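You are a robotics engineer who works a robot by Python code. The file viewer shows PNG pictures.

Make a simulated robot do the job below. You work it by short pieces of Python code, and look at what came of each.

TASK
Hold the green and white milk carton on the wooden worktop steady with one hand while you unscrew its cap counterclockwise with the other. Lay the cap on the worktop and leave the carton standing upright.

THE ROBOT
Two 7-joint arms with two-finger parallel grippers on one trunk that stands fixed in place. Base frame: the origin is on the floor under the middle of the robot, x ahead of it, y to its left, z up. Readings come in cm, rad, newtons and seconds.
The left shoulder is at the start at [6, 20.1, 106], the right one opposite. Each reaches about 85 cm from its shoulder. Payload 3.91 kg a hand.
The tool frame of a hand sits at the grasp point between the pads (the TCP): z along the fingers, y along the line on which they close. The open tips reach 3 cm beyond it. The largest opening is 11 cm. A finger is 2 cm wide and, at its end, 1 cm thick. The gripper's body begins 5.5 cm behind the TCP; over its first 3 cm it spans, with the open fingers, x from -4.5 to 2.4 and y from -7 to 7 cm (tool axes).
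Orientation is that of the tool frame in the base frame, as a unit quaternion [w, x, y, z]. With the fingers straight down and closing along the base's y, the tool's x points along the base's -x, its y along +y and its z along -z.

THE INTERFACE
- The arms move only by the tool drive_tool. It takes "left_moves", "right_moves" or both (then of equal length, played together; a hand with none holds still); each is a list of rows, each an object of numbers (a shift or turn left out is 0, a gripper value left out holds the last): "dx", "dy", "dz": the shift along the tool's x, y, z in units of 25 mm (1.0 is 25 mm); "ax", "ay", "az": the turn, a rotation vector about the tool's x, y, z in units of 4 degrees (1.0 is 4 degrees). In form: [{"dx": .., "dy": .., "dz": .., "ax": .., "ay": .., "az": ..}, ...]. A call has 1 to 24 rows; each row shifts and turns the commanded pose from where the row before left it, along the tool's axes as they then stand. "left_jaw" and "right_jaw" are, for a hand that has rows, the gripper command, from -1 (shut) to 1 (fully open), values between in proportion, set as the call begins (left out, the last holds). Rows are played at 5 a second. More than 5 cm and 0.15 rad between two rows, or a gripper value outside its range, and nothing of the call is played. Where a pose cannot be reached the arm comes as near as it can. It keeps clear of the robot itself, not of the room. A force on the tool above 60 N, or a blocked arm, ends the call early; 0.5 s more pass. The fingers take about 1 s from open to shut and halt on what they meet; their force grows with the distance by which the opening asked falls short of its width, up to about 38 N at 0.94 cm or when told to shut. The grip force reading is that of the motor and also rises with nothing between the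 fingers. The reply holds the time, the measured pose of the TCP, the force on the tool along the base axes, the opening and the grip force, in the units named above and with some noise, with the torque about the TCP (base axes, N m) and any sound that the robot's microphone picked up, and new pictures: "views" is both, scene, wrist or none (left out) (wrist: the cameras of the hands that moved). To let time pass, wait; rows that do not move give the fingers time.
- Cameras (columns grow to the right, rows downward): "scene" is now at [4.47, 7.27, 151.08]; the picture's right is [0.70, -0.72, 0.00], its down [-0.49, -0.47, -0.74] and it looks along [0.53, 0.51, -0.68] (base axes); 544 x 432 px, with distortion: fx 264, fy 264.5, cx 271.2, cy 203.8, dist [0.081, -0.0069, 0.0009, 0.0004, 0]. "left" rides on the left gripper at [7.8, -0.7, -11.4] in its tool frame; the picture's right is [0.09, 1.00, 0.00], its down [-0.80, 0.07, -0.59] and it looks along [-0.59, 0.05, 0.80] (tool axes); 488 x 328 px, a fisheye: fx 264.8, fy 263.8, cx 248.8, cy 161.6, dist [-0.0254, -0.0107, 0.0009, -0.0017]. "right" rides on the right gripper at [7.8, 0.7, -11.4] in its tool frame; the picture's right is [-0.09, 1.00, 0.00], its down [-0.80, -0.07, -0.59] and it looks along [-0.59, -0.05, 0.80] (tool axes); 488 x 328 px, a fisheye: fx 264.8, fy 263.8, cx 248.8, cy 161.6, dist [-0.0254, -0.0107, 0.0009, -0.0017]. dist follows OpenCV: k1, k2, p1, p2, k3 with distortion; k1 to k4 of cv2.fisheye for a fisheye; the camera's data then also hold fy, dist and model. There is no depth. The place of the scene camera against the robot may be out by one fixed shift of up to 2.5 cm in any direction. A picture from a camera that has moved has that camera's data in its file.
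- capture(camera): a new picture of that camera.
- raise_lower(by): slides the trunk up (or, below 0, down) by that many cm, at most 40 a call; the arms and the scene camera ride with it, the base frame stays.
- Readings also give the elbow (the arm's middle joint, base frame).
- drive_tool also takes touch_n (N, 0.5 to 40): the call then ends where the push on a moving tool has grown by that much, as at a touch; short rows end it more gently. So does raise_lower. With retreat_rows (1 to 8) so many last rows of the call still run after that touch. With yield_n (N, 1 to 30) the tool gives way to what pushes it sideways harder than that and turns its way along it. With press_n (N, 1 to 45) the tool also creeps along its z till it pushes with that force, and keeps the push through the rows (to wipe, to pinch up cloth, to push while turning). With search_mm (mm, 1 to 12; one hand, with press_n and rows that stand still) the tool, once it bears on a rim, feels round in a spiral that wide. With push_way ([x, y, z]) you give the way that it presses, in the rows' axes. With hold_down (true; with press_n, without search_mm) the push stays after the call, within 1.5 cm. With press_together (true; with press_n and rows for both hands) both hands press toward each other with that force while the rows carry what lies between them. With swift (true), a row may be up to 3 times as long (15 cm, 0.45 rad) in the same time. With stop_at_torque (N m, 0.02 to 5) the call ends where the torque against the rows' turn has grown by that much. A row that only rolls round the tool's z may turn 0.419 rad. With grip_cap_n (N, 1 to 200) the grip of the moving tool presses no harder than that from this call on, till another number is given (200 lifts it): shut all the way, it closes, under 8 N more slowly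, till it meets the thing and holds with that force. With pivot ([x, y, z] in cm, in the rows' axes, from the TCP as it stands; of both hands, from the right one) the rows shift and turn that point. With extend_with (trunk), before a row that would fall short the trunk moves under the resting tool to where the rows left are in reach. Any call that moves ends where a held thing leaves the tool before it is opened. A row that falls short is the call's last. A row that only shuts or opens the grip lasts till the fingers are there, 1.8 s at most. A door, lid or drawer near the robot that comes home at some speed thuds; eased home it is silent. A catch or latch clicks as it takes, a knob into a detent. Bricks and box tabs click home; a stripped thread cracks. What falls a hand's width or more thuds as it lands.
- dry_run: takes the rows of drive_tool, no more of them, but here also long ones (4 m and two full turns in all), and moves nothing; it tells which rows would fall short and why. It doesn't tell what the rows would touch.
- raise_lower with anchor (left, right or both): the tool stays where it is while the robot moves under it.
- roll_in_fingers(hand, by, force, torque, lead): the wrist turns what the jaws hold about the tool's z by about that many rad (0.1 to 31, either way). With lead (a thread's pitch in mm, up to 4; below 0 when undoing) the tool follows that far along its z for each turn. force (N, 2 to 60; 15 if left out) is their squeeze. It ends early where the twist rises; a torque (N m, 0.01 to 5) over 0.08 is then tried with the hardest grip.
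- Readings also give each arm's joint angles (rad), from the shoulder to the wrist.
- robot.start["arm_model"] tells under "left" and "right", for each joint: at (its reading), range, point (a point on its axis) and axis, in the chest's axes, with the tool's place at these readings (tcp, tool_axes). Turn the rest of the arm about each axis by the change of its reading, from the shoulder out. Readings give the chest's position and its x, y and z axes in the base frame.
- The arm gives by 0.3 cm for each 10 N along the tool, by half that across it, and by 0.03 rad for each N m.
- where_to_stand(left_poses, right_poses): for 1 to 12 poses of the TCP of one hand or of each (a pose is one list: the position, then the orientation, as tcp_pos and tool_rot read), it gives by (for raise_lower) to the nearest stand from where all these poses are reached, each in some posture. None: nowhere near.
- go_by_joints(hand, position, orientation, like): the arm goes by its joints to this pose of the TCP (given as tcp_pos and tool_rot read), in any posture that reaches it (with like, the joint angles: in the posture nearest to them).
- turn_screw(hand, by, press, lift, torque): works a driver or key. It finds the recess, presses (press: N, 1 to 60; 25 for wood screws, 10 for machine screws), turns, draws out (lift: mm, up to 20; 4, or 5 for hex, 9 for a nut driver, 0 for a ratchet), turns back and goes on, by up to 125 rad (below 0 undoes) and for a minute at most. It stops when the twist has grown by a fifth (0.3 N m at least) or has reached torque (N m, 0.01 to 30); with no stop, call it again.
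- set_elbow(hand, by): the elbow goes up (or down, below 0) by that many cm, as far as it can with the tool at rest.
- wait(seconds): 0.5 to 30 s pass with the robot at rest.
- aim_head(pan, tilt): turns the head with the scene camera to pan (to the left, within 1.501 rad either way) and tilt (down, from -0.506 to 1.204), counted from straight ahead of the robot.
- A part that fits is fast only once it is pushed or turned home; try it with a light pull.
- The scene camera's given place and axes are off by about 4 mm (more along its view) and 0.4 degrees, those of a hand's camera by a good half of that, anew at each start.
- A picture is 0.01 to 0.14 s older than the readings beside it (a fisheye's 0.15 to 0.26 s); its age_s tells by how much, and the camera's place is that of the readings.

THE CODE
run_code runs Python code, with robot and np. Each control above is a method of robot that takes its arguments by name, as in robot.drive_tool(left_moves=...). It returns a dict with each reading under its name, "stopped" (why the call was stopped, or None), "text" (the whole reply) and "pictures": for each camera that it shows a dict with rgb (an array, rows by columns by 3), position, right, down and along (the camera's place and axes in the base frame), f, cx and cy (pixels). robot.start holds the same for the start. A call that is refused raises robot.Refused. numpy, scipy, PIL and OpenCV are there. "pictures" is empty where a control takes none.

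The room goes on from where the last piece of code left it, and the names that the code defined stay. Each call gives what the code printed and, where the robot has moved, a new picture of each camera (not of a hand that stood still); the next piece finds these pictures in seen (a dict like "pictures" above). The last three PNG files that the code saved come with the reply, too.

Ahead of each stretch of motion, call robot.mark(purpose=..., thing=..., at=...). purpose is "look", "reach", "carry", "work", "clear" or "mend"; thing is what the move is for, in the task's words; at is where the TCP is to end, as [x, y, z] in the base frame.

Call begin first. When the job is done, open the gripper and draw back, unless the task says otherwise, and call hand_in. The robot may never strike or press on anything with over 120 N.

Request:
begin()

```text
The code runs in /workdir/runs/start0.
clock: 0.0
left_tcp_pos: [15.04, 46.96, 124.38]
left_tool_rot: [0.0, 0.0, 1.0, 0.0]
left_wrist_force: [0.8, 0.0, -0.6]
left_wrist_torque: [0.01, 0.02, -0.03]
left_opening: 11.02
left_grasp_force: 0.0
left_joint angles: [1.213, -0.398, 0.136, 1.477, -0.11, 1.747, -1.117]
left_elbow: [1.49, 19.12, 139.2]
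right_tcp_pos: [30.55, 4.79, 130.51]
right_tool_rot: [0.0, -0.001, 1.0, 0.0]
right_wrist_force: [-0.1, 0.3, 1.3]
right_wrist_torque: [-0.01, -0.01, -0.01]
right_opening: 10.98
right_grasp_force: 0.1
right_joint angles: [-1.061, 0.452, -0.091, 1.009, -0.168, 1.969, 0.93]
right_elbow: [13.31, -18.59, 138.99]
trunk travel left (down, up): [-50.4, 8.6]
chest position: [0.1, 0.17, 106.01]
chest axes: [[1.0, 0.0004, -0.0007], [-0.0004, 1.0, -0.0008], [0.0007, 0.0008, 1.0]]
head pan, tilt: [0.77, 0.742]
at 0 s; pictures: scene, right, left
```

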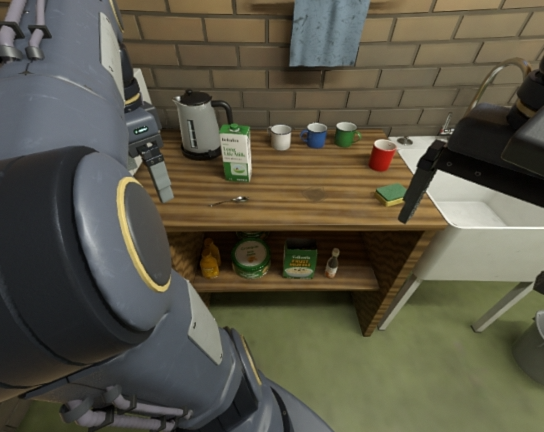

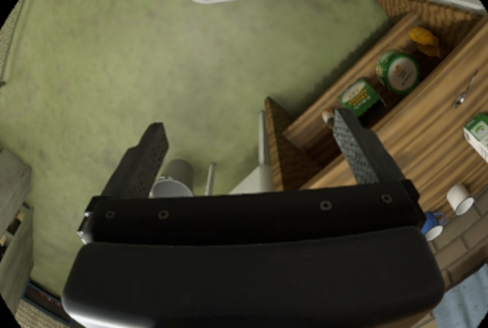

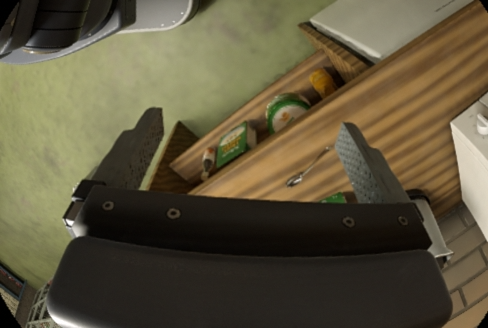

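```python
import numpy as np, cv2
from PIL import Image
s=robot.start
print(s.keys())
print(s['arm_model'])
for k,p in s['pictures'].items():
    print(k,{a:b for a,b in p.items() if a!='rgb'})
p=s['pictures']['scene']
im=Image.fromarray(p['rgb'])
im.resize((1632,1296),Image.LANCZOS).save('a.png')
im.crop((160,80,320,220)).resize((1280,1120),Image.BICUBIC).save('b.png')
```

```text
dict_keys(['stopped', 'text', 'clock', 'left_tcp_pos', 'left_tool_rot', 'left_wrist_force', 'left_wrist_torque', 'left_opening', 'left_grasp_force', 'left_joint angles', 'left_elbow', 'right_tcp_pos', 'right_tool_rot', 'right_wrist_force', 'right_wrist_torque', 'right_opening', 'right_grasp_force', 'right_joint angles', 'right_elbow', 'trunk travel left (down, up)', 'chest position', 'chest axes', 'head pan, tilt', 'pictures', 'arm_model'])
{'left': {'at': [1.21335, -0.39794, 0.13544, 1.47655, -0.11013, 1.74655, -1.11771], 'range': [[-2.25147, 2.25147], [-1.46608, 2.05949], [-2.56563, 2.56563], [0.03491, 2.6529], [-2.86234, 2.86234], [-2.00713, 2.00713], [-3.00197, 3.00197]], 'point': [[5.94, 14.55, -15.08], [5.93, 20.05, 0.04], [4.55, 19.79, 10.09], [1.32, 19.18, 33.52], [5.63, 28.01, 35.29], [14.77, 46.78, 39.05], [14.79, 46.79, 32.05]], 'axis': [[-0.0006, 0.3421, 0.9397], [-0.9367, 0.3287, -0.1203], [0.1363, 0.0258, -0.9904], [-0.8847, 0.4531, -0.1099], [-0.4311, -0.8847, -0.1774], [-0.8988, 0.4384, -0.0018], [-0.0028, -0.0015, 1.0]], 'slides': [False, False, False, False, False, False, False], 'tcp': [14.83, 46.81, 18.55], 'tool_axes': [[-1.0, 0.0008, -0.0028], [0.0008, 1.0, 0.0015], [0.0028, 0.0015, -1.0]]}, 'right': {'at': [-1.06099, 0.45256, -0.09146, 1.0081, -0.16755, 1.9696, 0.92939], 'range': [[-2.25147, 2.25147], [-1.46608, 2.05949], [-2.56563, 2.56563], [0.03491, 2.6529], [-2.86234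, 2.86234], [-2.00713, 2.00713], [-3.00197, 3.00197]], 'point': [[5.94, -14.7, -15.1], [5.93, -20.23, 0.01], [8.09, -19.73, 9.9], [13.12, -18.56, 32.99], [18.62, -11.19, 36.88], [30.3, 4.47, 45.14], [30.3, 4.48, 38.14]], 'axis': [[0.0006, 0.3437, -0.9391], [-0.873, 0.4583, 0.1671], [0.2127, 0.0493, 0.9759], [-0.8292, 0.5374, 0.1536], [0.5506, 0.7384, 0.3894], [-0.8017, 0.5978, 0.0], [0.0007, 0.001, -1.0]], 'slides': [False, False, False, False, False, False, False], 'tcp': [30.31, 4.49, 24.64], 'tool_axes': [[-1.0, -0.0006, -0.0007], [-0.0006, 1.0, 0.001], [0.0007, 0.001, -1.0]]}}
scene {'position': array([  4.47,   7.27, 151.08]), 'right': array([ 6.961e-01, -7.179e-01,  1.000e-04]), 'down': array([-0.4851, -0.4705, -0.7371]), 'along': array([ 0.5292,  0.5131, -0.6758]), 'f': 264.0, 'cx': 271.2, 'cy': 203.8, 'fy': 264.5, 'dist': array([ 0.081 , -0.0069,  0.0009,  0.0004,  0.    ]), 'model': 'radial', 'age_s': 0.048}
right {'position': array([ 22.77,   5.41, 141.81]), 'right': array([8.700e-02, 9.962e-01, 2.000e-04]), 'down': array([ 0.8018, -0.0701,  0.5934]), 'along': array([ 0.5911, -0.0514, -0.8049]), 'f': 264.8, 'cx': 248.8, 'cy': 161.6, 'fy': 263.8, 'dist': array([-0.0254, -0.0107,  0.0009, -0.0017]), 'model': 'fisheye', 'age_s': 0.203}
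left {'position': array([  7.24,  46.29, 135.77]), 'right': array([-0.0884,  0.9961, -0.0014]), 'down': array([0.7995, 0.0718, 0.5965]), 'along': array([ 0.5942,  0.0517, -0.8027]), 'f': 264.8, 'cx': 248.8, 'cy': 161.6, 'fy': 263.8, 'dist': array([-0.0254, -0.0107,  0.0009, -0.0017]), 'model': 'fisheye', 'age_s': 0.216}
at 0 s; pictures: a.png, b.png
```

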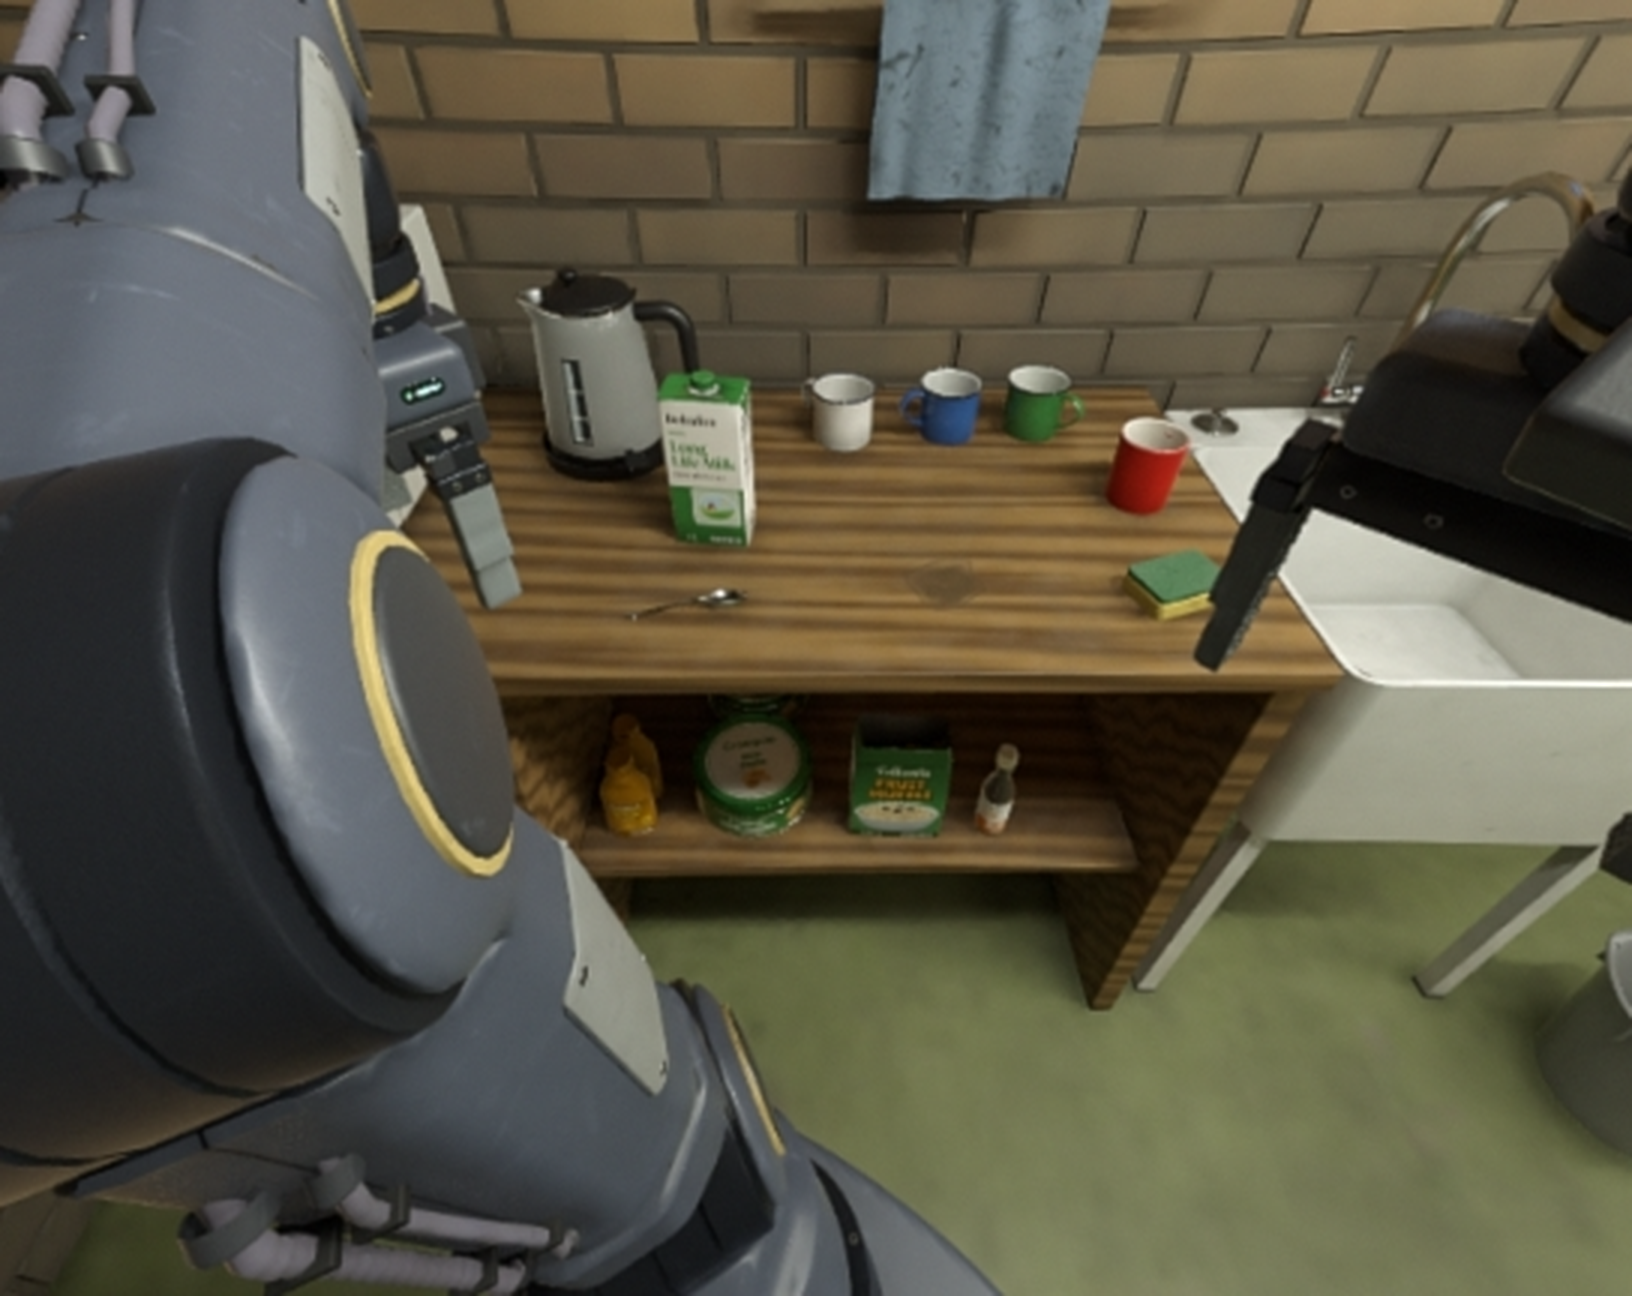

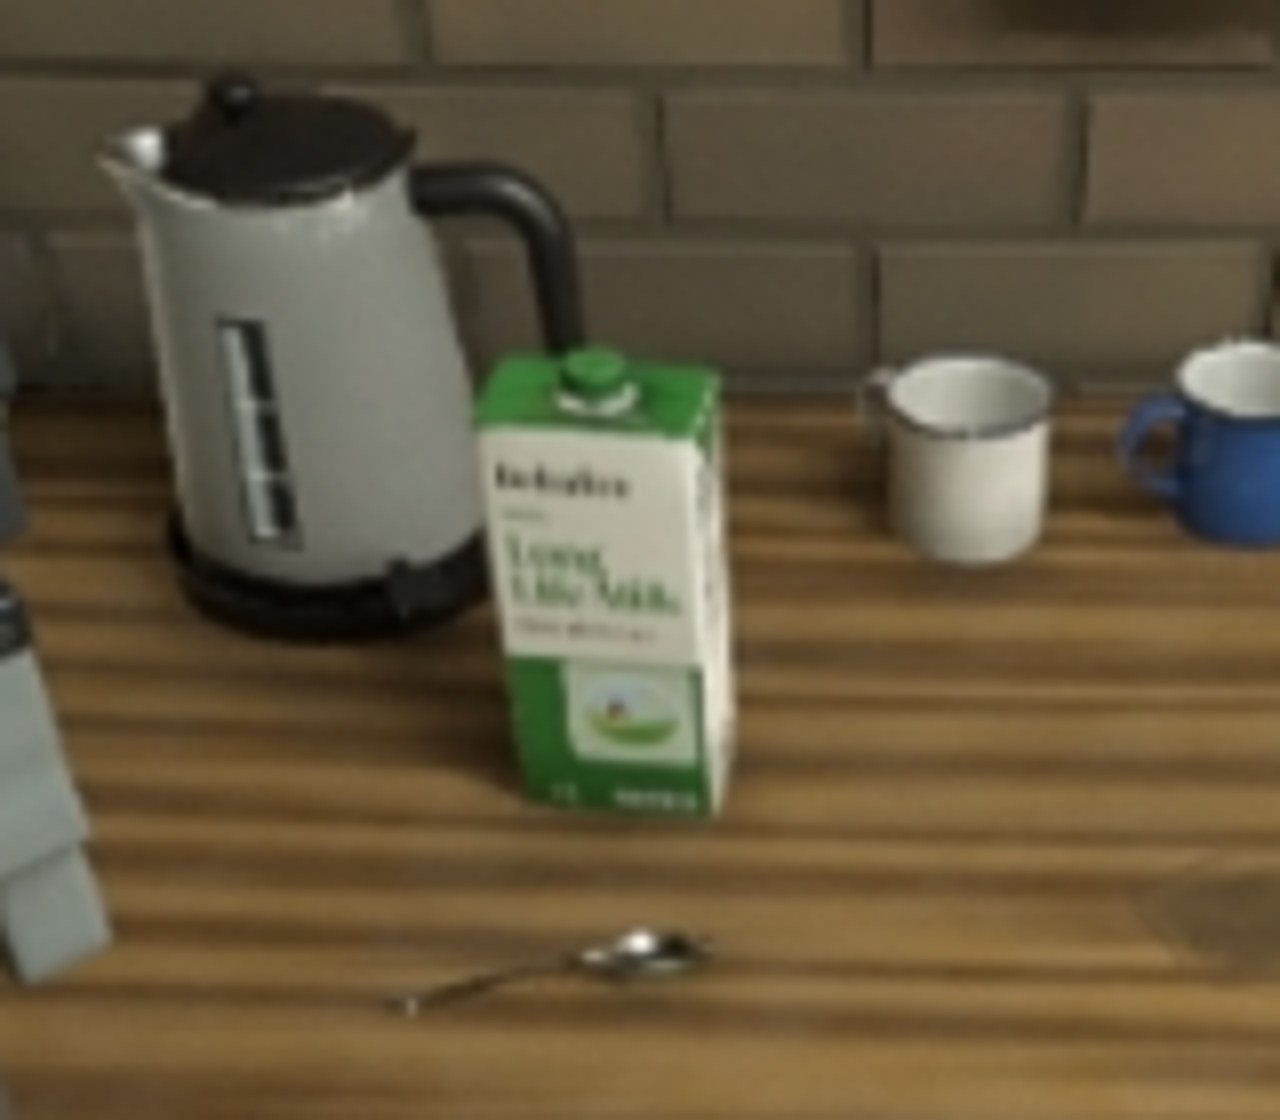

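```python
from scipy.spatial.transform import Rotation as Rot
def ray(p,u,v):
    K=np.array([[p['f'],0,p['cx']],[0,p.get('fy',p['f']),p['cy']],[0,0,1]])
    pt=np.array([[[u,v]]],float)
    if p.get('model')=='fisheye':
        n=cv2.fisheye.undistortPoints(pt,K,np.array(p['dist'],float))[0,0]
    else:
        n=cv2.undistortPoints(pt,K,np.array(p['dist'],float))[0,0]
    d=n[0]*np.array(p['right'])+n[1]*np.array(p['down'])+np.array(p['along'])
    return np.array(p['position'],float),d/np.linalg.norm(d)
def proj(p,X):
    X=np.atleast_2d(np.array(X,float))-np.array(p['position'])
    C=np.stack([X@np.array(p['right']),X@np.array(p['down']),X@np.array(p['along'])],1)
    K=np.array([[p['f'],0,p['cx']],[0,p.get('fy',p['f']),p['cy']],[0,0,1]])
    if p.get('model')=='fisheye':
        uv,_=cv2.fisheye.projectPoints(C[None],np.zeros(3),np.zeros(3),K,np.array(p['dist'],float))
    else:
        uv,_=cv2.projectPoints(C,np.zeros(3),np.zeros(3),K,np.array(p['dist'],float))
    return uv.reshape(-1,2)
def tri(rays):
    A=np.zeros((3,3));b=np.zeros(3)
    for o,d in rays:
        M=np.eye(3)-np.outer(d,d);A+=M;b+=M@o
    X=np.linalg.solve(A,b)
    return X,[float(np.linalg.norm(np.cross(X-o,d))) for o,d in rays]
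def onz(p,u,v,z):
    o,d=ray(p,u,v);return o+d*(z-o[2])/d[2]
def crop(p,box,k,name):
    Image.fromarray(p['rgb']).crop(box).resize(((box[2]-box[0])*k,(box[3]-box[1])*k),Image.BICUBIC).save(name)
def avg(cam,n=6):
    ps=[robot.capture(camera=cam)['pictures'][cam] for i in range(n)]
    q=dict(ps[-1]);q['rgb']=np.mean([x['rgb'].astype(float) for x in ps],0).round().astype(np.uint8)
    return q
P0={c:avg(c) for c in ['scene','left','right']}
crop(P0['right'],(328,0,488,260),5,'a.png')
crop(P0['left'],(150,0,488,260),4,'b.png')
crop(P0['scene'],(200,110,270,215),12,'c.png')
```

```text
at 0 s; pictures: a.png, b.png, c.png
```

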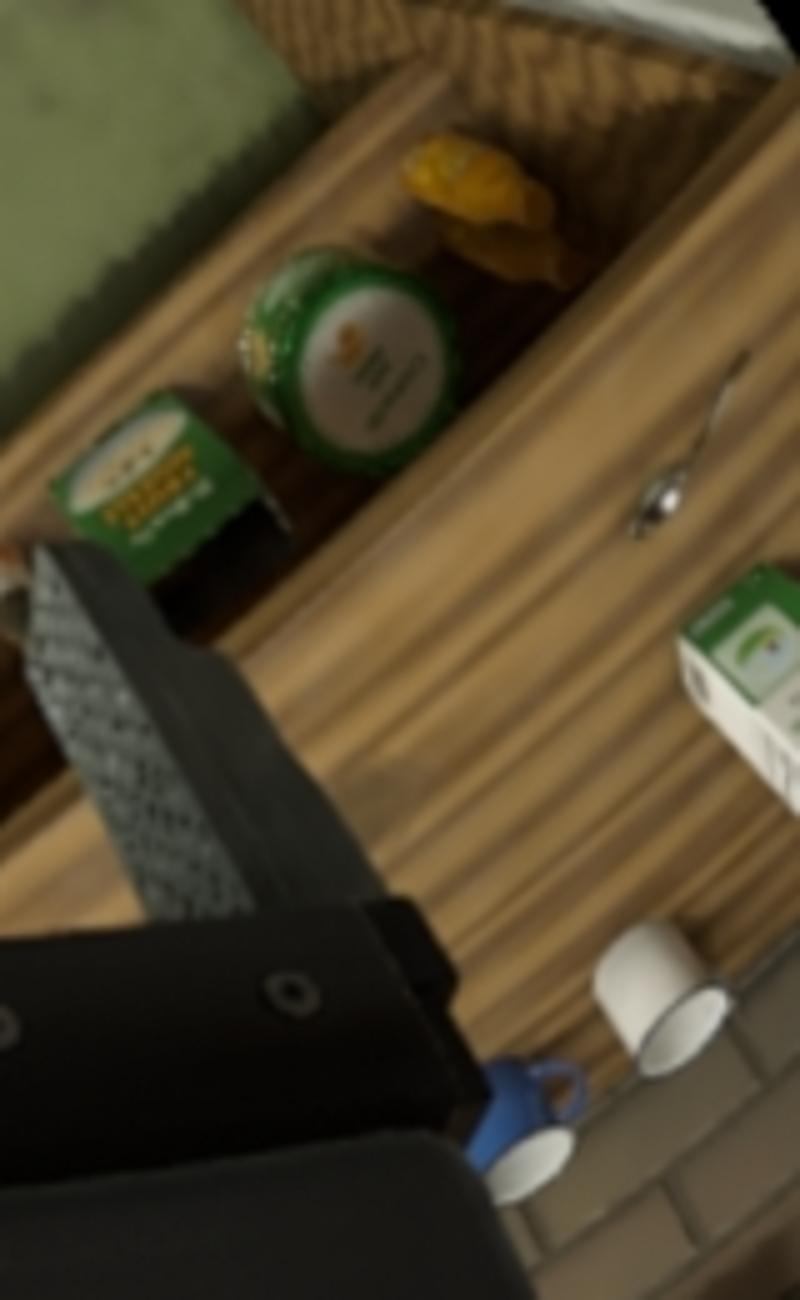

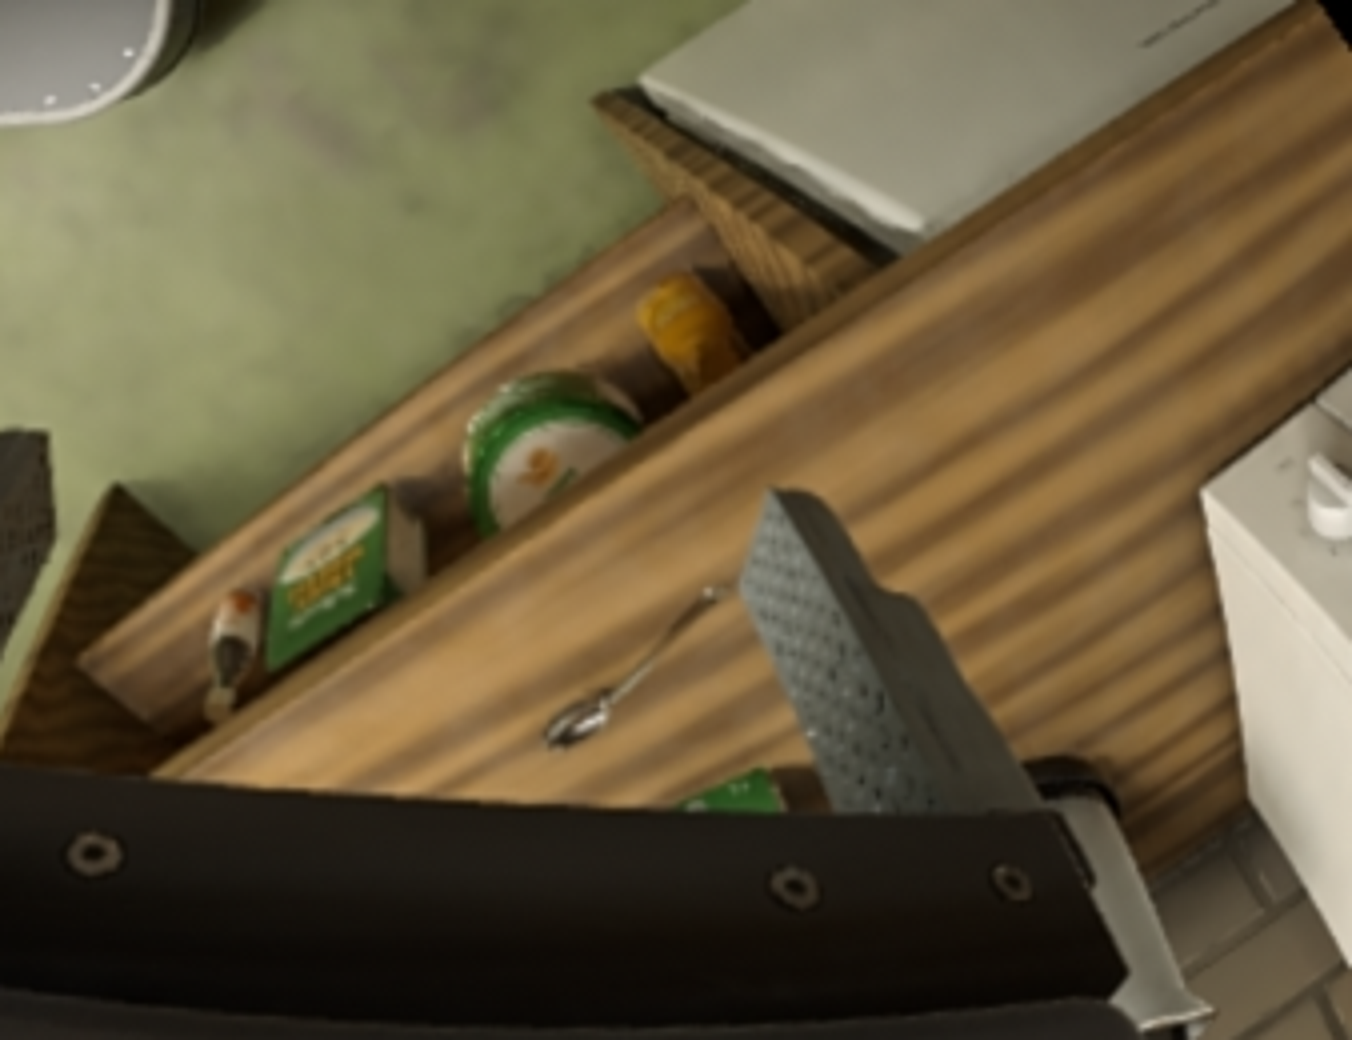

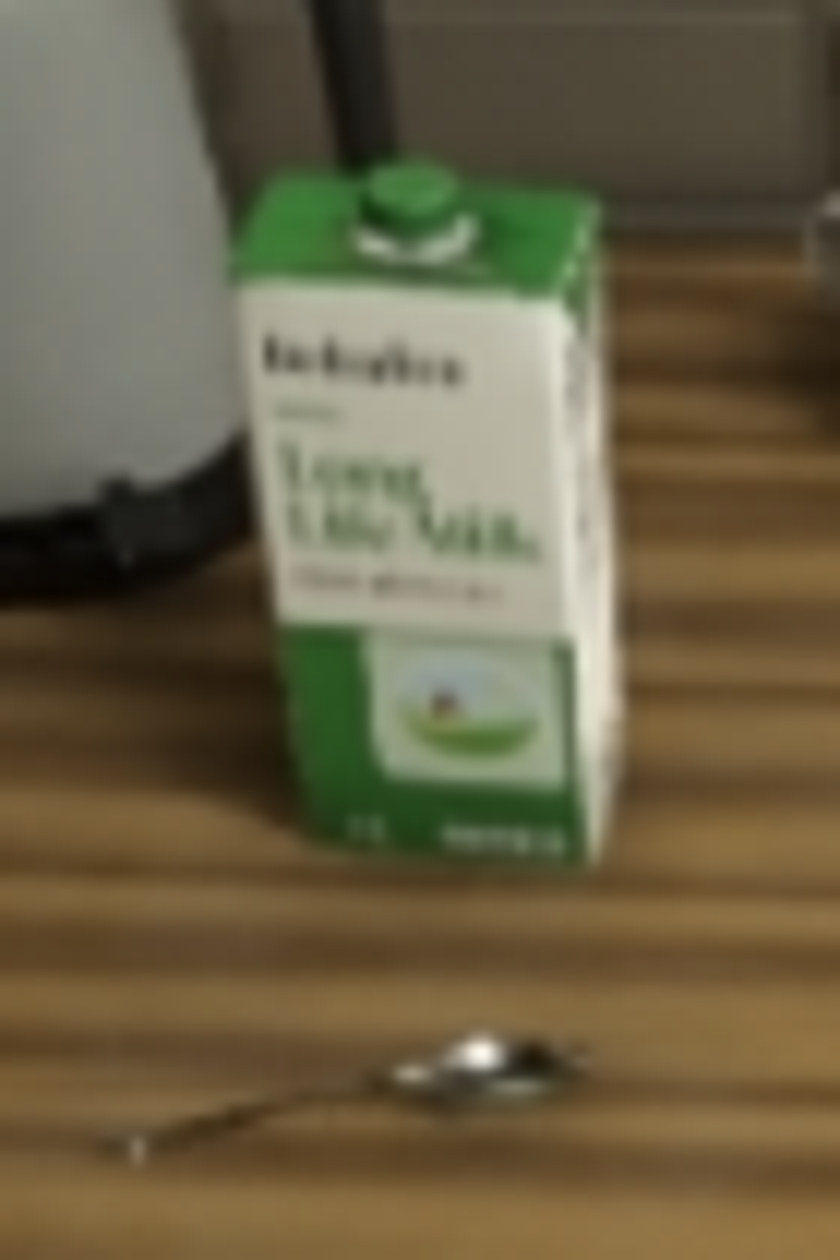

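```python
S,L,R=P0['scene'],P0['left'],P0['right']
def r_(p,u,v): return ray(p,u-.5,v-.5)
pts={'handle':[(R,477,71),(L,330.5,147.5),(S,208.75,205.8)],
'bowl':[(R,454.4,107),(L,286.25,186.25),(S,249.2,198.5)],
'cBL':[(R,480.4,112.6),(L,342,192),(S,225.7,180.7)],
'cBR':[(R,464,127),(S,249.3,182.3)],
'muesliBL':[(R,328+160/5,388/5),(L,150+385/4,483/4),(S,849/3,833/3)],
'muesliBR':[(R,328+52/5,490/5),(L,150+283/4,552/4),(S,938/3,836/3)],
}
for k,v in pts.items():
    print(k,tri([r_(*a) for a in v]),tri([r_(*a) for a in v[:2]]))
```

```text
handle (array([35.81850266, 66.26928899, 90.53935429]), [0.8266326413590336, 0.4527587300386344, 1.204034109278444]) (array([35.98584494, 66.42278519, 89.38044257]), [0.06913317455562162, 0.06913317455564091])
bowl (array([46.74436413, 58.37053393, 91.54098084]), [0.8218559777946928, 0.5870846017529568, 1.3182897795706232]) (array([46.98833157, 58.33740568, 90.43304065]), [0.005279250791919525, 0.005279250791902634])
cBL (array([48.78472871, 73.42587709, 90.01927038]), [0.8335120316444045, 0.4585392518788286, 1.2533827302760578]) (array([49.12245898, 73.52115456, 88.97822925]), [0.08629581199666582, 0.08629581199666099])
cBR (array([54.37899961, 67.13178144, 89.87806054]), [0.9242329165475922, 0.9242329165475826]) (array([54.37899961, 67.13178144, 89.87806054]), [0.9242329165475922, 0.9242329165475826])
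muesliBL (array([56.54235576, 49.47084852, 42.35497434]), [1.1338470107131322, 0.4643199985785748, 1.3894553048396125]) (array([57.43369217, 49.37220823, 39.73565308]), [0.0058588666208583325, 0.005858866620865874])
muesliBR (array([65.40669934, 39.62233329, 42.87320285]), [0.7110494790377354, 0.6412299309494724, 1.0301358528513644]) (array([66.08535809, 39.3995852 , 41.03684815]), [0.24030798894707067, 0.24030798894709546])
at 0 s; pictures: none, as the robot has not moved
```

```python
def Rm(q): return Rot.from_quat([q[1],q[2],q[3],q[0]]).as_matrix()
def Q(M):
    q=Rot.from_matrix(M).as_quat();return [float(q[3]),float(q[0]),float(q[1]),float(q[2])]
im=cv2.resize(S['rgb'],None,fx=3,fy=3,interpolation=cv2.INTER_CUBIC)
for h in ['left','right']:
    T=np.array(s[h+'_tcp_pos']);M=Rm(s[h+'_tool_rot'])
    for sy in [-1,1]:
        for x in [-1,1]:
            for y in [5.5,6.5]:
                X=T+M@np.array([x,sy*y,3]);uv=proj(S,X)[0]
                print(h,x,sy*y,uv.round(1))
                cv2.circle(im,tuple(int(a) for a in (uv+.5)*3),3,(255,0,0),-1)
Image.fromarray(im).save('a.png')
crop(S,(130,130,200,220),12,'b.png');crop(S,(380,150,450,240),12,'c.png')
for k,v in pts.items():
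    if len(v)==3:
        X,_=tri([r_(*a) for a in v[:2]]);o,d=r_(*v[2]);e=X-o;print(k,e-d*(e@d),d)
```

```text
left -1 -5.5 [170.6 205. ]
left -1 -6.5 [173.9 207.9]
left 1 -5.5 [159.1 211.1]
left 1 -6.5 [162.3 214.2]
left -1 5.5 [138.3 176.6]
left -1 6.5 [135.7 174.4]
left 1 5.5 [127.2 181.4]
left 1 6.5 [124.6 179. ]
right -1 -5.5 [537.6 290.7]
right -1 -6.5 [552.7 298.3]
right 1 -5.5 [533.2 305.4]
right 1 -6.5 [548.9 313.7]
right -1 5.5 [412.8 227.9]
right -1 6.5 [404.2 223.5]
right 1 5.5 [405.3 237.2]
right 1 6.5 [396.5 232.5]
handle [-0.49162298 -1.18500423 -1.44786204] [ 0.35142513  0.66247714 -0.66153187]
bowl [-0.53455404 -1.30615091 -1.54689967] [ 0.47867997  0.58231108 -0.65709915]
cBL [-0.17089917 -1.24309579 -1.51115976] [ 0.44303993  0.66712199 -0.59888552]
muesliBL [-0.38579761 -2.19364843 -1.06778485] [ 0.40954294  0.34004178 -0.84654957]
muesliBR [-0.52229779 -1.55015709 -0.77481965] [ 0.47748804  0.25880722 -0.83965707]
at 0 s; pictures: a.png, b.png, c.png
```

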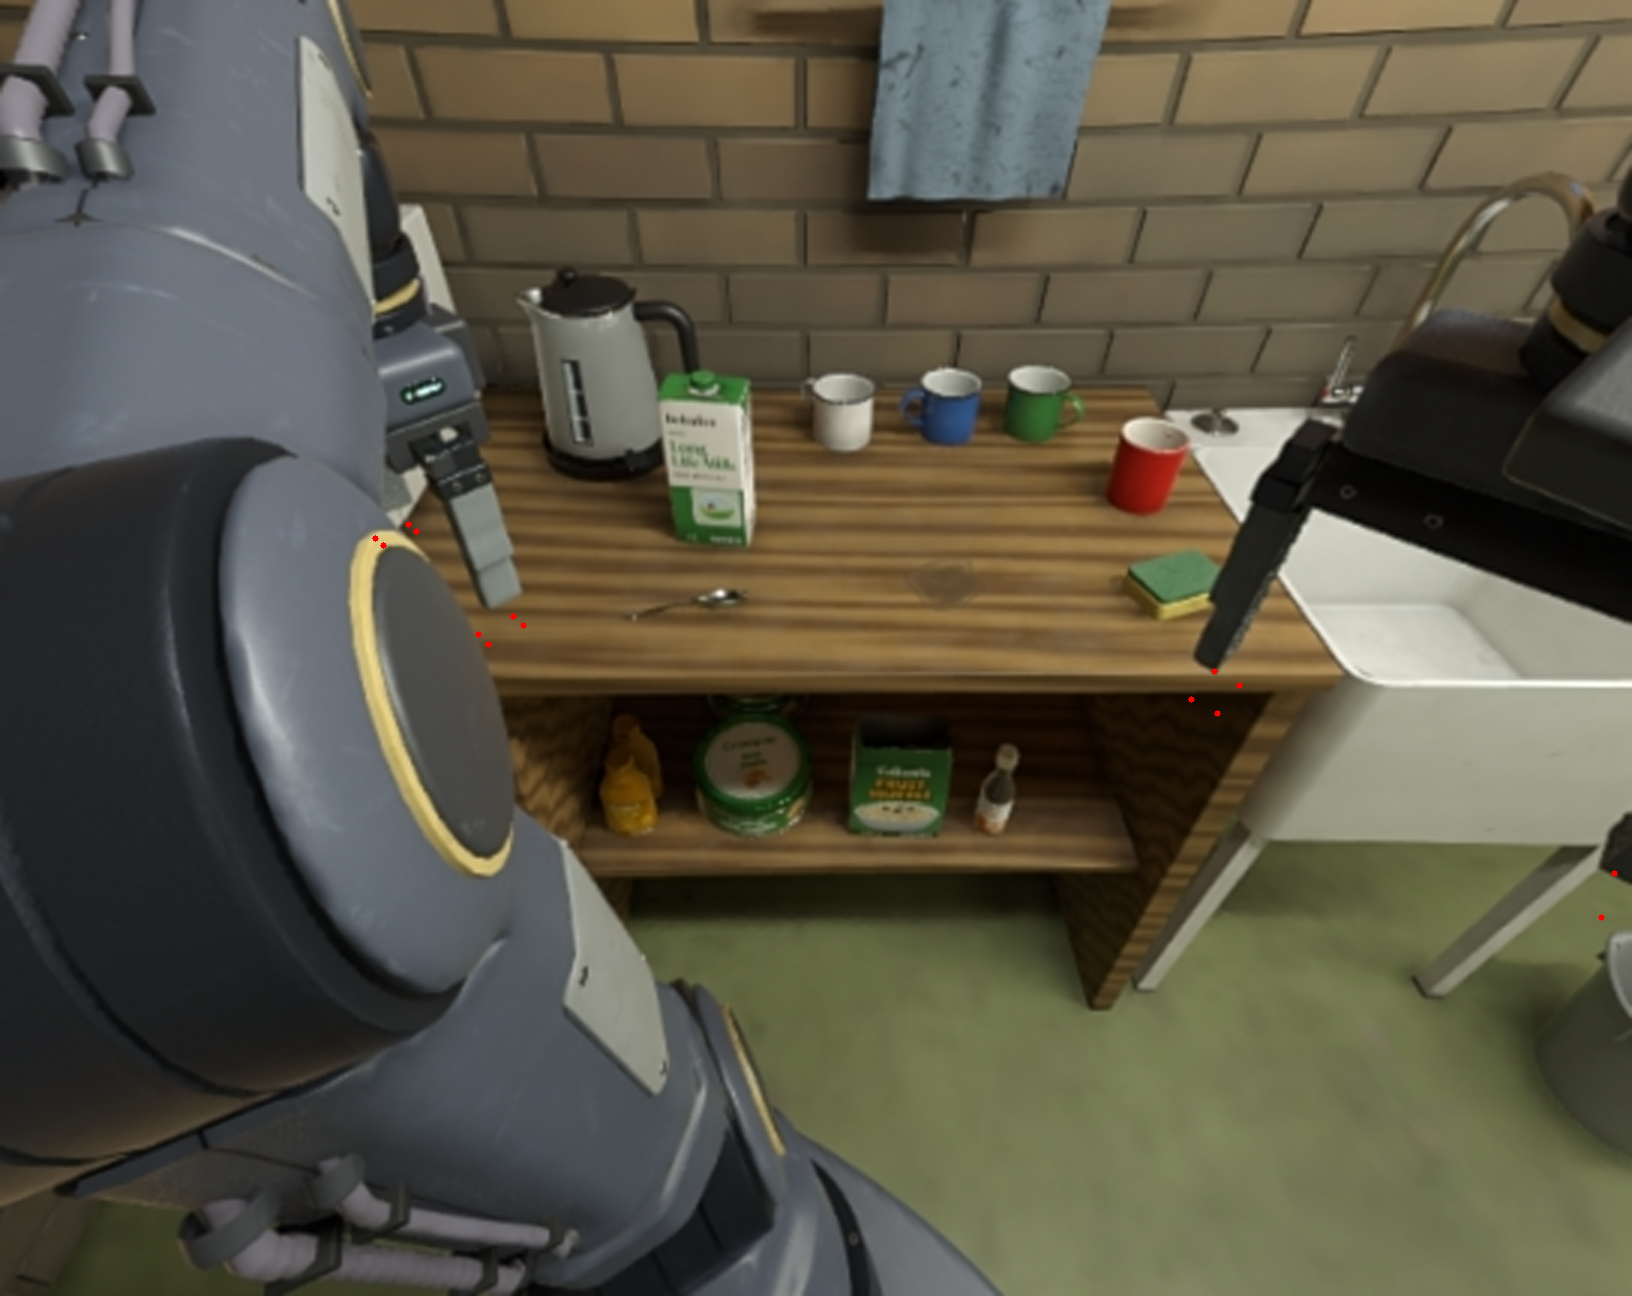

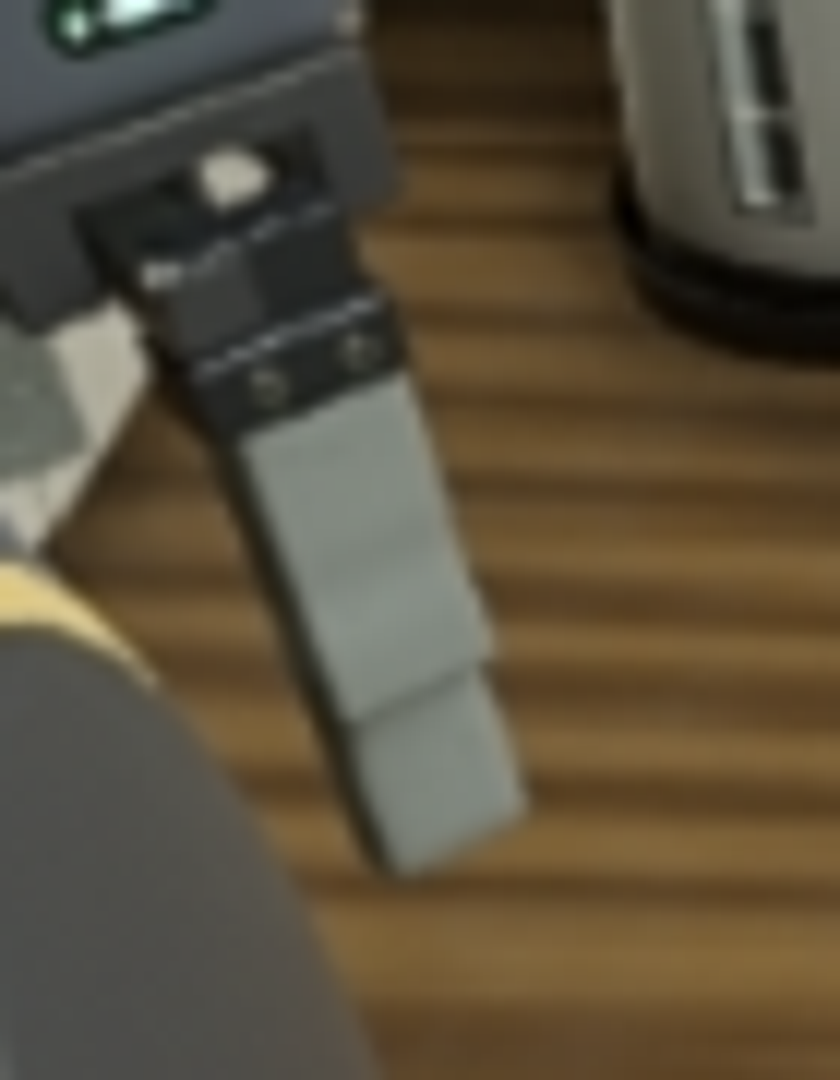

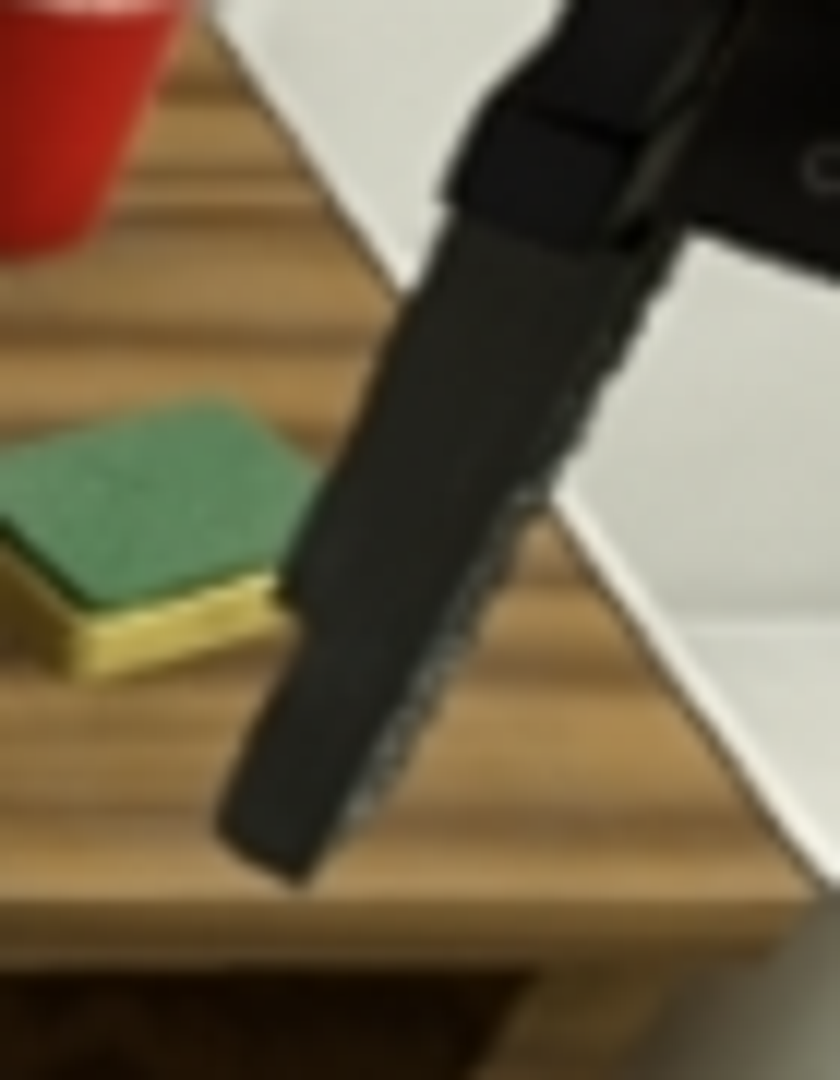

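```python
from scipy.optimize import least_squares
obs=[]
def tp(h,v): return np.array(s[h+'_tcp_pos'])+Rm(s[h+'_tool_rot'])@np.array(v)
obs+=[(tp('left',[-1,-6.5,3]),(130+530/12,130+815/12)),(tp('left',[1,-6.5,3]),(130+402/12,130+880/12)),
(tp('right',[1,5.5,3]),(380+303/12,150+890/12)),(tp('right',[1,6.5,3]),(380+212/12,150+842/12))]
for k,v in pts.items():
    if len(v)==3: obs.append((tri([r_(*a) for a in v[:2]])[0],v[2][1:]))
def shifted(p,x):
    q=dict(p);q['position']=np.array(p['position'])+x[:3]
    if len(x)>3:
        M=Rot.from_rotvec(np.radians(x[3:6])).as_matrix()
        for a in ['right','down','along']: q[a]=M@np.array(p[a])
    return q
def res(x):
    q=shifted(S,x)
    return np.concatenate([proj(q,X)[0]+.5-np.array(uv) for X,uv in obs]+[x[3:]/0.4])
f=least_squares(res,np.zeros(6));print(f.x,f.fun.round(1));SH=f.x
S2=shifted(S,SH)
def sp(X,Y): return (200+X/12,110+Y/12)
def box(x):
    cx,cy,z0,th,w,d,h=x[:7]
    n=np.array([np.cos(th),np.sin(th),0]);r=np.array([np.sin(th),-np.cos(th),0]);c=np.array([cx,cy,z0])
    return lambda a,b,k: c+a*w/2*r+b*d/2*n+np.array([0,0,k*h])
ob=[(S2,(-1,-1,0),sp(308,848)),(S2,(1,-1,0),sp(592,868)),(S2,(1,1,0),sp(622,770)),(S2,(-1,-1,1),sp(232,262)),(S2,(1,-1,1),sp(556,282)),(S2,(1,1,1),sp(603,195)),(S2,(-1,1,1),sp(280,176)),
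(R,(-1,-1,0),(480.4,112.6)),(R,(1,-1,0),(464,127)),(R,(1,1,0),(465,137.6)),(L,(-1,-1,0),(342,192))]
def res(x):
    B=box(x);return np.concatenate([proj(p,B(*c))[0]+.5-np.array(uv) for p,c,uv in ob])
f=least_squares(res,[54,72,89,.7,9,6,20]);print(f.x,np.degrees(f.x[3]),f.fun.round(1));BX=f.x
zt=BX[2]+BX[6]
for dz in [1.5,2,2.5]:print(onz(S2,*(np.array(sp(410,180))-.5),zt+dz))
z0=BX[2]
for n,(u,v) in {'edgeL':(500,680),'edgeR':(1340,675),'backR':(1150,390),'backL':(490,392),'kettlefront':(600,478),'kettleL':(545,450),'mugW':(843,449),'mugRed':(1140,512),'stain':(940,580),'micro':(398,528),'micro2':(428,485),'sponge':(1130,590)}.items(): print(n,onz(S2,u/3-.5,v/3-.5,z0).round(1))
print(onz(L,150+1203/4,490/4,z0),onz(L,150+1250/4,800/4,z0),onz(L,150+1350/4,360/4,z0))
```

```text
[-1.10209318 -0.4143065  -1.03229931 -0.56959699 -0.28773213 -0.24508567] [ 0.2 -0.1 -0.6  0.5  0.5  0.  -0.6 -0.4  0.2 -0.1  0.4  0.6  0.8 -0.3
  0.7  0.5 -0.5 -0.5 -1.4 -0.7 -0.6]
[53.3963719  71.16438472 89.32928833  0.62705923  8.8381423   4.90885287
 19.64695154] 35.92784729015935 [ 0.4 -0.4  0.   0.2  0.1  0.6  0.  -0.4  0.1  0.2 -0.8  0.4  0.1 -0.2
  0.6 -0.1 -0.7  0.2  0.5  0.6 -0.1 -0.3]
[ 53.21721462  70.99398143 110.47623987]
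[ 52.58735024  70.18357051 110.97623987]
[ 51.95748585  69.37315959 111.47623987]
edgeL [21.5 67.9 89.3]
edgeR [82.1  7.4 89.3]
backR [126.5  50.2  89.3]
backL [ 52.3 123.5  89.3]
kettlefront [50.2 91.7 89.3]
kettleL [ 48.9 103.   89.3]
mugW [79.3 73.4 89.3]
mugRed [94.8 35.3 89.3]
stain [65.8 45.4 89.3]
micro [26.2 99.5 89.3]
micro2 [ 33.2 105.9  89.3]
sponge [79.7 28.7 89.3]
[24.97757967 98.33085486 89.32928833] [ 51.59834417 124.71176754  89.32928833] [ 12.91776202 108.9491802   89.32928833]
at 0 s; pictures: none, as the robot has not moved
```

```python
from scipy.spatial.transform import Slerp
from scipy.interpolate import CubicSpline, PchipInterpolator
def ori(psi,th):
    a,t=np.radians([psi,th]);z=np.array([np.cos(t)*np.cos(a),np.cos(t)*np.sin(a),-np.sin(t)]);y=np.array([-np.sin(a),np.cos(a),0])
    return np.stack([np.cross(y,z),y,z],1)
def hd(psi): return np.array([np.cos(np.radians(psi)),np.sin(np.radians(psi)),0])
last=s
def cur(h): return np.array(last[h+'_tcp_pos'],float),Rm(last[h+'_tool_rot'])
def torows(p,M,poses):
    rows=[]
    for q,N in poses:
        d=M.T@(q-p)/2.5;a=np.degrees(Rot.from_matrix(M.T@N).as_rotvec())/4
        rows.append(dict(zip(['dx','dy','dz','ax','ay','az'],map(float,[*d,*a]))));p,M=q,N
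    return rows
def ease(t): return t*t*(3-2*t)
def bez(C,t):
    C=[np.array(c,float) for c in C]
    while len(C)>1: C=[a*(1-t)+b*t for a,b in zip(C,C[1:])]
    return C[0]
def path(h,q,N,n,via=(),rot=(0,1),start=None,ret=False):
    p,M=start or cur(h);C=[p,*via,q]
    ts=np.linspace(0,1,400);X=np.array([bez(C,t) for t in ts]);sl=np.r_[0,np.cumsum(np.linalg.norm(np.diff(X,axis=0),axis=1))]+ts*1e-6;sl/=sl[-1]
    rv=Rot.from_matrix(N@M.T).as_rotvec();poses=[]
    for i in range(1,n+1):
        u=ease(i/n);w=ease(np.clip((i/n-rot[0])/(rot[1]-rot[0]),0,1))
        poses.append((bez(C,np.interp(u,sl,ts)),Rot.from_rotvec(rv*w).as_matrix()@M))
    return poses if ret else torows(p,M,poses)
def show(r,hs=('left','right')):
    global last;last=r
    print('t',r['clock'],'stopped',r['stopped'],'chest',r.get('chest position'))
    for h in hs:
        M=Rm(r[h+'_tool_rot'])
        print(h,r[h+'_tcp_pos'],'psi %.1f'%np.degrees(np.arctan2(-M[0,1],M[1,1])),'z',M[:,2].round(3),'yz %.3f'%M[2,1],'F',r[h+'_wrist_force'],'T',r[h+'_wrist_torque'],'open',r[h+'_opening'],'gf',r[h+'_grasp_force'],'q',r[h+'_joint angles'],'elb',r[h+'_elbow'])
def pose(p,M): return [*map(float,p),*Q(M)]
C0=np.array([53.4,71.2,0]);C1=np.array([58.,42.,0]);Z=np.array([0,0,1.])
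print('right in place',robot.where_to_stand(right_poses=[pose(C0+100*Z-3*hd(62),ori(62,0))])['text'])
print('left cap in place',robot.where_to_stand(left_poses=[pose(C0+113*Z,ori(36,90))])['text'])
print('plan',robot.where_to_stand(left_poses=[pose(C0+106.4*Z,ori(36,55)),pose(C0+110*Z,ori(36,55)),pose(C1+106.4*Z,ori(-38,55)),pose(C1+113*Z,ori(-38,90)),pose(C1+118*Z,ori(-38,90)),pose(C1+117*Z,ori(120,90)),pose([50,53,92.5],ori(45,90))],right_poses=[pose(C1+98*Z-1.5*hd(52),ori(52,10))])['text'])
ML=ori(36,55);preL=C0+106.4*Z-13*ML[:,2]
MR=ori(52,10);preR=C1+99*Z-16*hd(52)
lm=path('left',preL,ML,18);rm=path('right',preR,MR,18)
print(preL,preR);print(robot.dry_run(left_moves=lm,right_moves=rm)['text'])
```

```text
right in place by: None
left cap in place by: None
plan by: None
[ 47.3675699   66.81718299 117.04897658] [48.14941639 29.39182794 99.        ]
every row is in reach
at 0 s; pictures: scene
```

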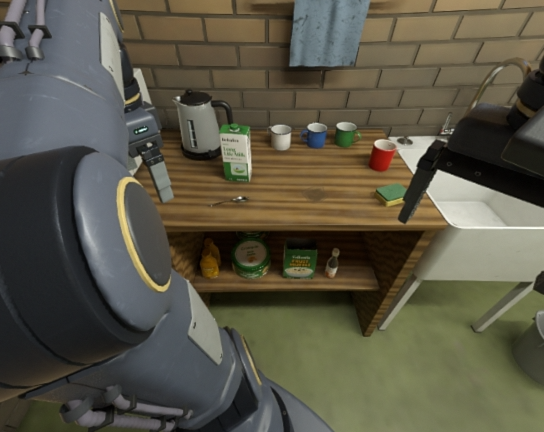

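```python
def wts(l=None,r=None):
    k={}
    if l:k['left_poses']=l
    if r:k['right_poses']=r
    return robot.where_to_stand(**k)['text']
LP=[pose(C0+106.4*Z,ori(36,55)),pose(C0+110*Z,ori(36,55)),pose(C1+106.4*Z,ori(-38,55)),pose(C1+113*Z,ori(-38,90)),pose(C1+116*Z,ori(-38,90)),pose(C1+118*Z,ori(-38,90)),pose(C1+117*Z,ori(120,90)),pose([50,53,92.5],ori(45,90)),pose([53,56,92.5],ori(45,90))]
for p in LP: print(np.round(p,2),wts(l=[p]))
for th in [0,10,20,30]: print(th,wts(r=[pose(C1+98*Z-1.5*hd(52),ori(52,th))]))
```

```text
[ 5.340e+01  7.120e+01  1.064e+02  2.900e-01 -2.900e-01  9.100e-01
  9.000e-02] by: 0.0
[ 5.34e+01  7.12e+01  1.10e+02  2.90e-01 -2.90e-01  9.10e-01  9.00e-02] by: None
[ 5.800e+01  4.200e+01  1.064e+02  2.800e-01  3.100e-01  9.000e-01
 -1.000e-01] by: 0.0
[ 58.    42.   113.     0.     0.33   0.95  -0.  ] by: None
[ 58.    42.   116.     0.     0.33   0.95  -0.  ] by: None
[ 58.    42.   118.     0.     0.33   0.95  -0.  ] by: None
[ 58.    42.   117.    -0.     0.87  -0.5   -0.  ] by: None
[50.   53.   92.5   0.   -0.38  0.92  0.  ] by: 0.0
[53.   56.   92.5   0.   -0.38  0.92  0.  ] by: 0.0
0 by: 0.0
10 by: 0.0
20 by: 0.0
30 by: None
at 0 s; pictures: scene
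```

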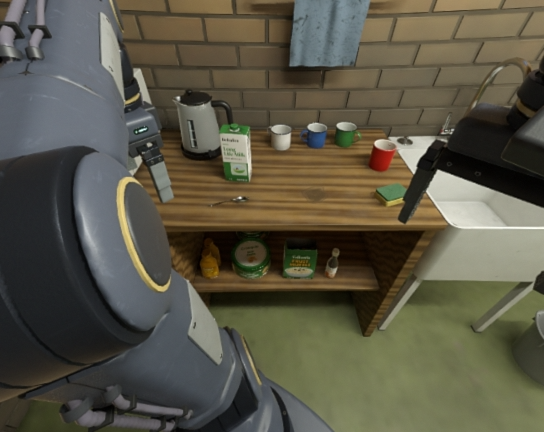

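```python
np.set_printoptions(suppress=True,precision=3)
shL=np.array([6,20.1,106]);shR=np.array([6,-20.1,106])
def dr(h,poses):
    p,M=cur(h);return robot.dry_run(**{h+'_moves':torows(p,M,poses)})['text']
def wd(h,p,M): return np.linalg.norm(p-20.5*M[:,2]-(shL if h=='left' else shR))
for z in [108,110,112,115]:
    p=C0+z*Z;print(z,round(wd('left',p,ML),1),wts(l=[pose(p,ML)]),dr('left',[(preL,ML),(p,ML)]))
for c in [(58,42),(55,44),(52,47),(50,49)]:
  for z in [113,116,119]:
    p=np.array([*c,z],float);M=ori(-38,90);print(c,z,round(wd('left',p,M),1),wts(l=[pose(p,M)]),dr('left',[(preL,ML),(p,M)]))
  for th in [5,10]:
    psi=np.degrees(np.arctan2(c[1]+20.1,c[0]-6));M=ori(psi,th);p=np.array([*c,98.])-1.5*hd(psi)
    print('  R',th,round(psi),round(wd('right',p,M),1),wts(r=[pose(p,M)]),dr('right',[(preR,MR),(p,M)]))
```

```text
108 61.2 by: 0.0 every row is in reach
110 61.8 by: None every row is in reach
112 62.5 by: None every row is in reach
115 63.7 by: None every row is in reach
(58, 42) 113 62.8 by: None every row is in reach
(58, 42) 116 64.1 by: None every row is in reach
(58, 42) 119 65.6 by: None left hand would fall short: row 2 (row 2: joint 6 at its end (1 is at the shoulder); short by 2.0 cm and 0.105 rad; the last pose is in reach with the trunk moved by 5.0 cm; with extend_with the robot looks for a place from which the rows are in reach)
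  R 5 50 59.4 by: 0.0 every row is in reach
  R 10 50 59.5 by: 0.0 every row is in reach
(55, 44) 113 61.1 by: 0.0 every row is in reach
(55, 44) 116 62.5 by: None every row is in reach
(55, 44) 119 64.0 by: None every row is in reach
  R 5 53 59.1 by: 0.0 every row is in reach
  R 10 53 59.2 by: 0.0 every row is in reach
(52, 47) 113 60.0 by: 0.0 every row is in reach
(52, 47) 116 61.4 by: 0.0 every row is in reach
(52, 47) 119 62.9 by: None every row is in reach
  R 5 56 59.8 by: 0.0 every row is in reach
  R 10 56 59.8 by: 0.0 every row is in reach
(50, 49) 113 59.4 by: 0.0 every row is in reach
(50, 49) 116 60.8 by: 0.0 every row is in reach
(50, 49) 119 62.4 by: None every row is in reach
  R 5 58 60.3 by: 0.0 every row is in reach
  R 10 58 60.4 by: 0.0 every row is in reach
at 0 s; pictures: scene
```

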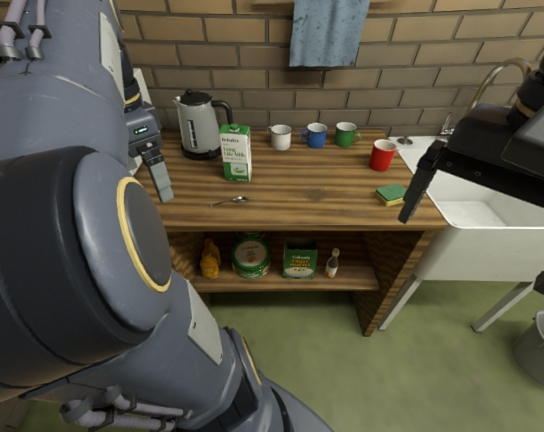

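```python
C1=np.array([53.,47.,0]);MR=ori(55,10);preR=C1+99*Z-17*hd(55)
lm=path('left',preL,ML,20);rm=path('right',preR,MR,20)
t=robot.dry_run(left_moves=lm,right_moves=rm)['text'];print(t)
if t.startswith('every'):
    robot.mark(purpose='reach',thing='milk carton',at=[53.4,71.2,106.4])
    show(robot.drive_tool(left_moves=lm,right_moves=rm))
    P1={c:avg(c) for c in ['scene','left','right']}
    crop(P1['left'],(0,0,488,328),3,'a.png');crop(P1['right'],(0,0,488,328),3,'b.png');crop(P1['scene'],(0,0,544,432),3,'c.png')
```

```text
every row is in reach
t 6.1 stopped None chest [0.12, 0.25, 105.83]
left [47.3, 66.6, 117.16] psi 35.9 z [ 0.466  0.337 -0.818] yz -0.000 F [-0.2, 0.3, 0.6] T [0.01, 0.0, -0.02] open 11.02 gf 0.0 q [0.84, 0.354, 0.208, 0.956, -0.293, 0.998, -0.096] elb [13.71, 39.09, 132.89]
right [43.15, 32.96, 99.2] psi 54.7 z [ 0.569  0.803 -0.177] yz -0.002 F [0.4, -0.5, -0.4] T [-0.01, 0.02, 0.01] open 10.98 gf 0.0 q [-1.522, 1.426, -0.866, 1.639, -0.093, -0.78, 0.785] elb [7.38, 9.59, 122.16]
at 6 s; pictures: scene, right, left, a.png, b.png, c.png
```

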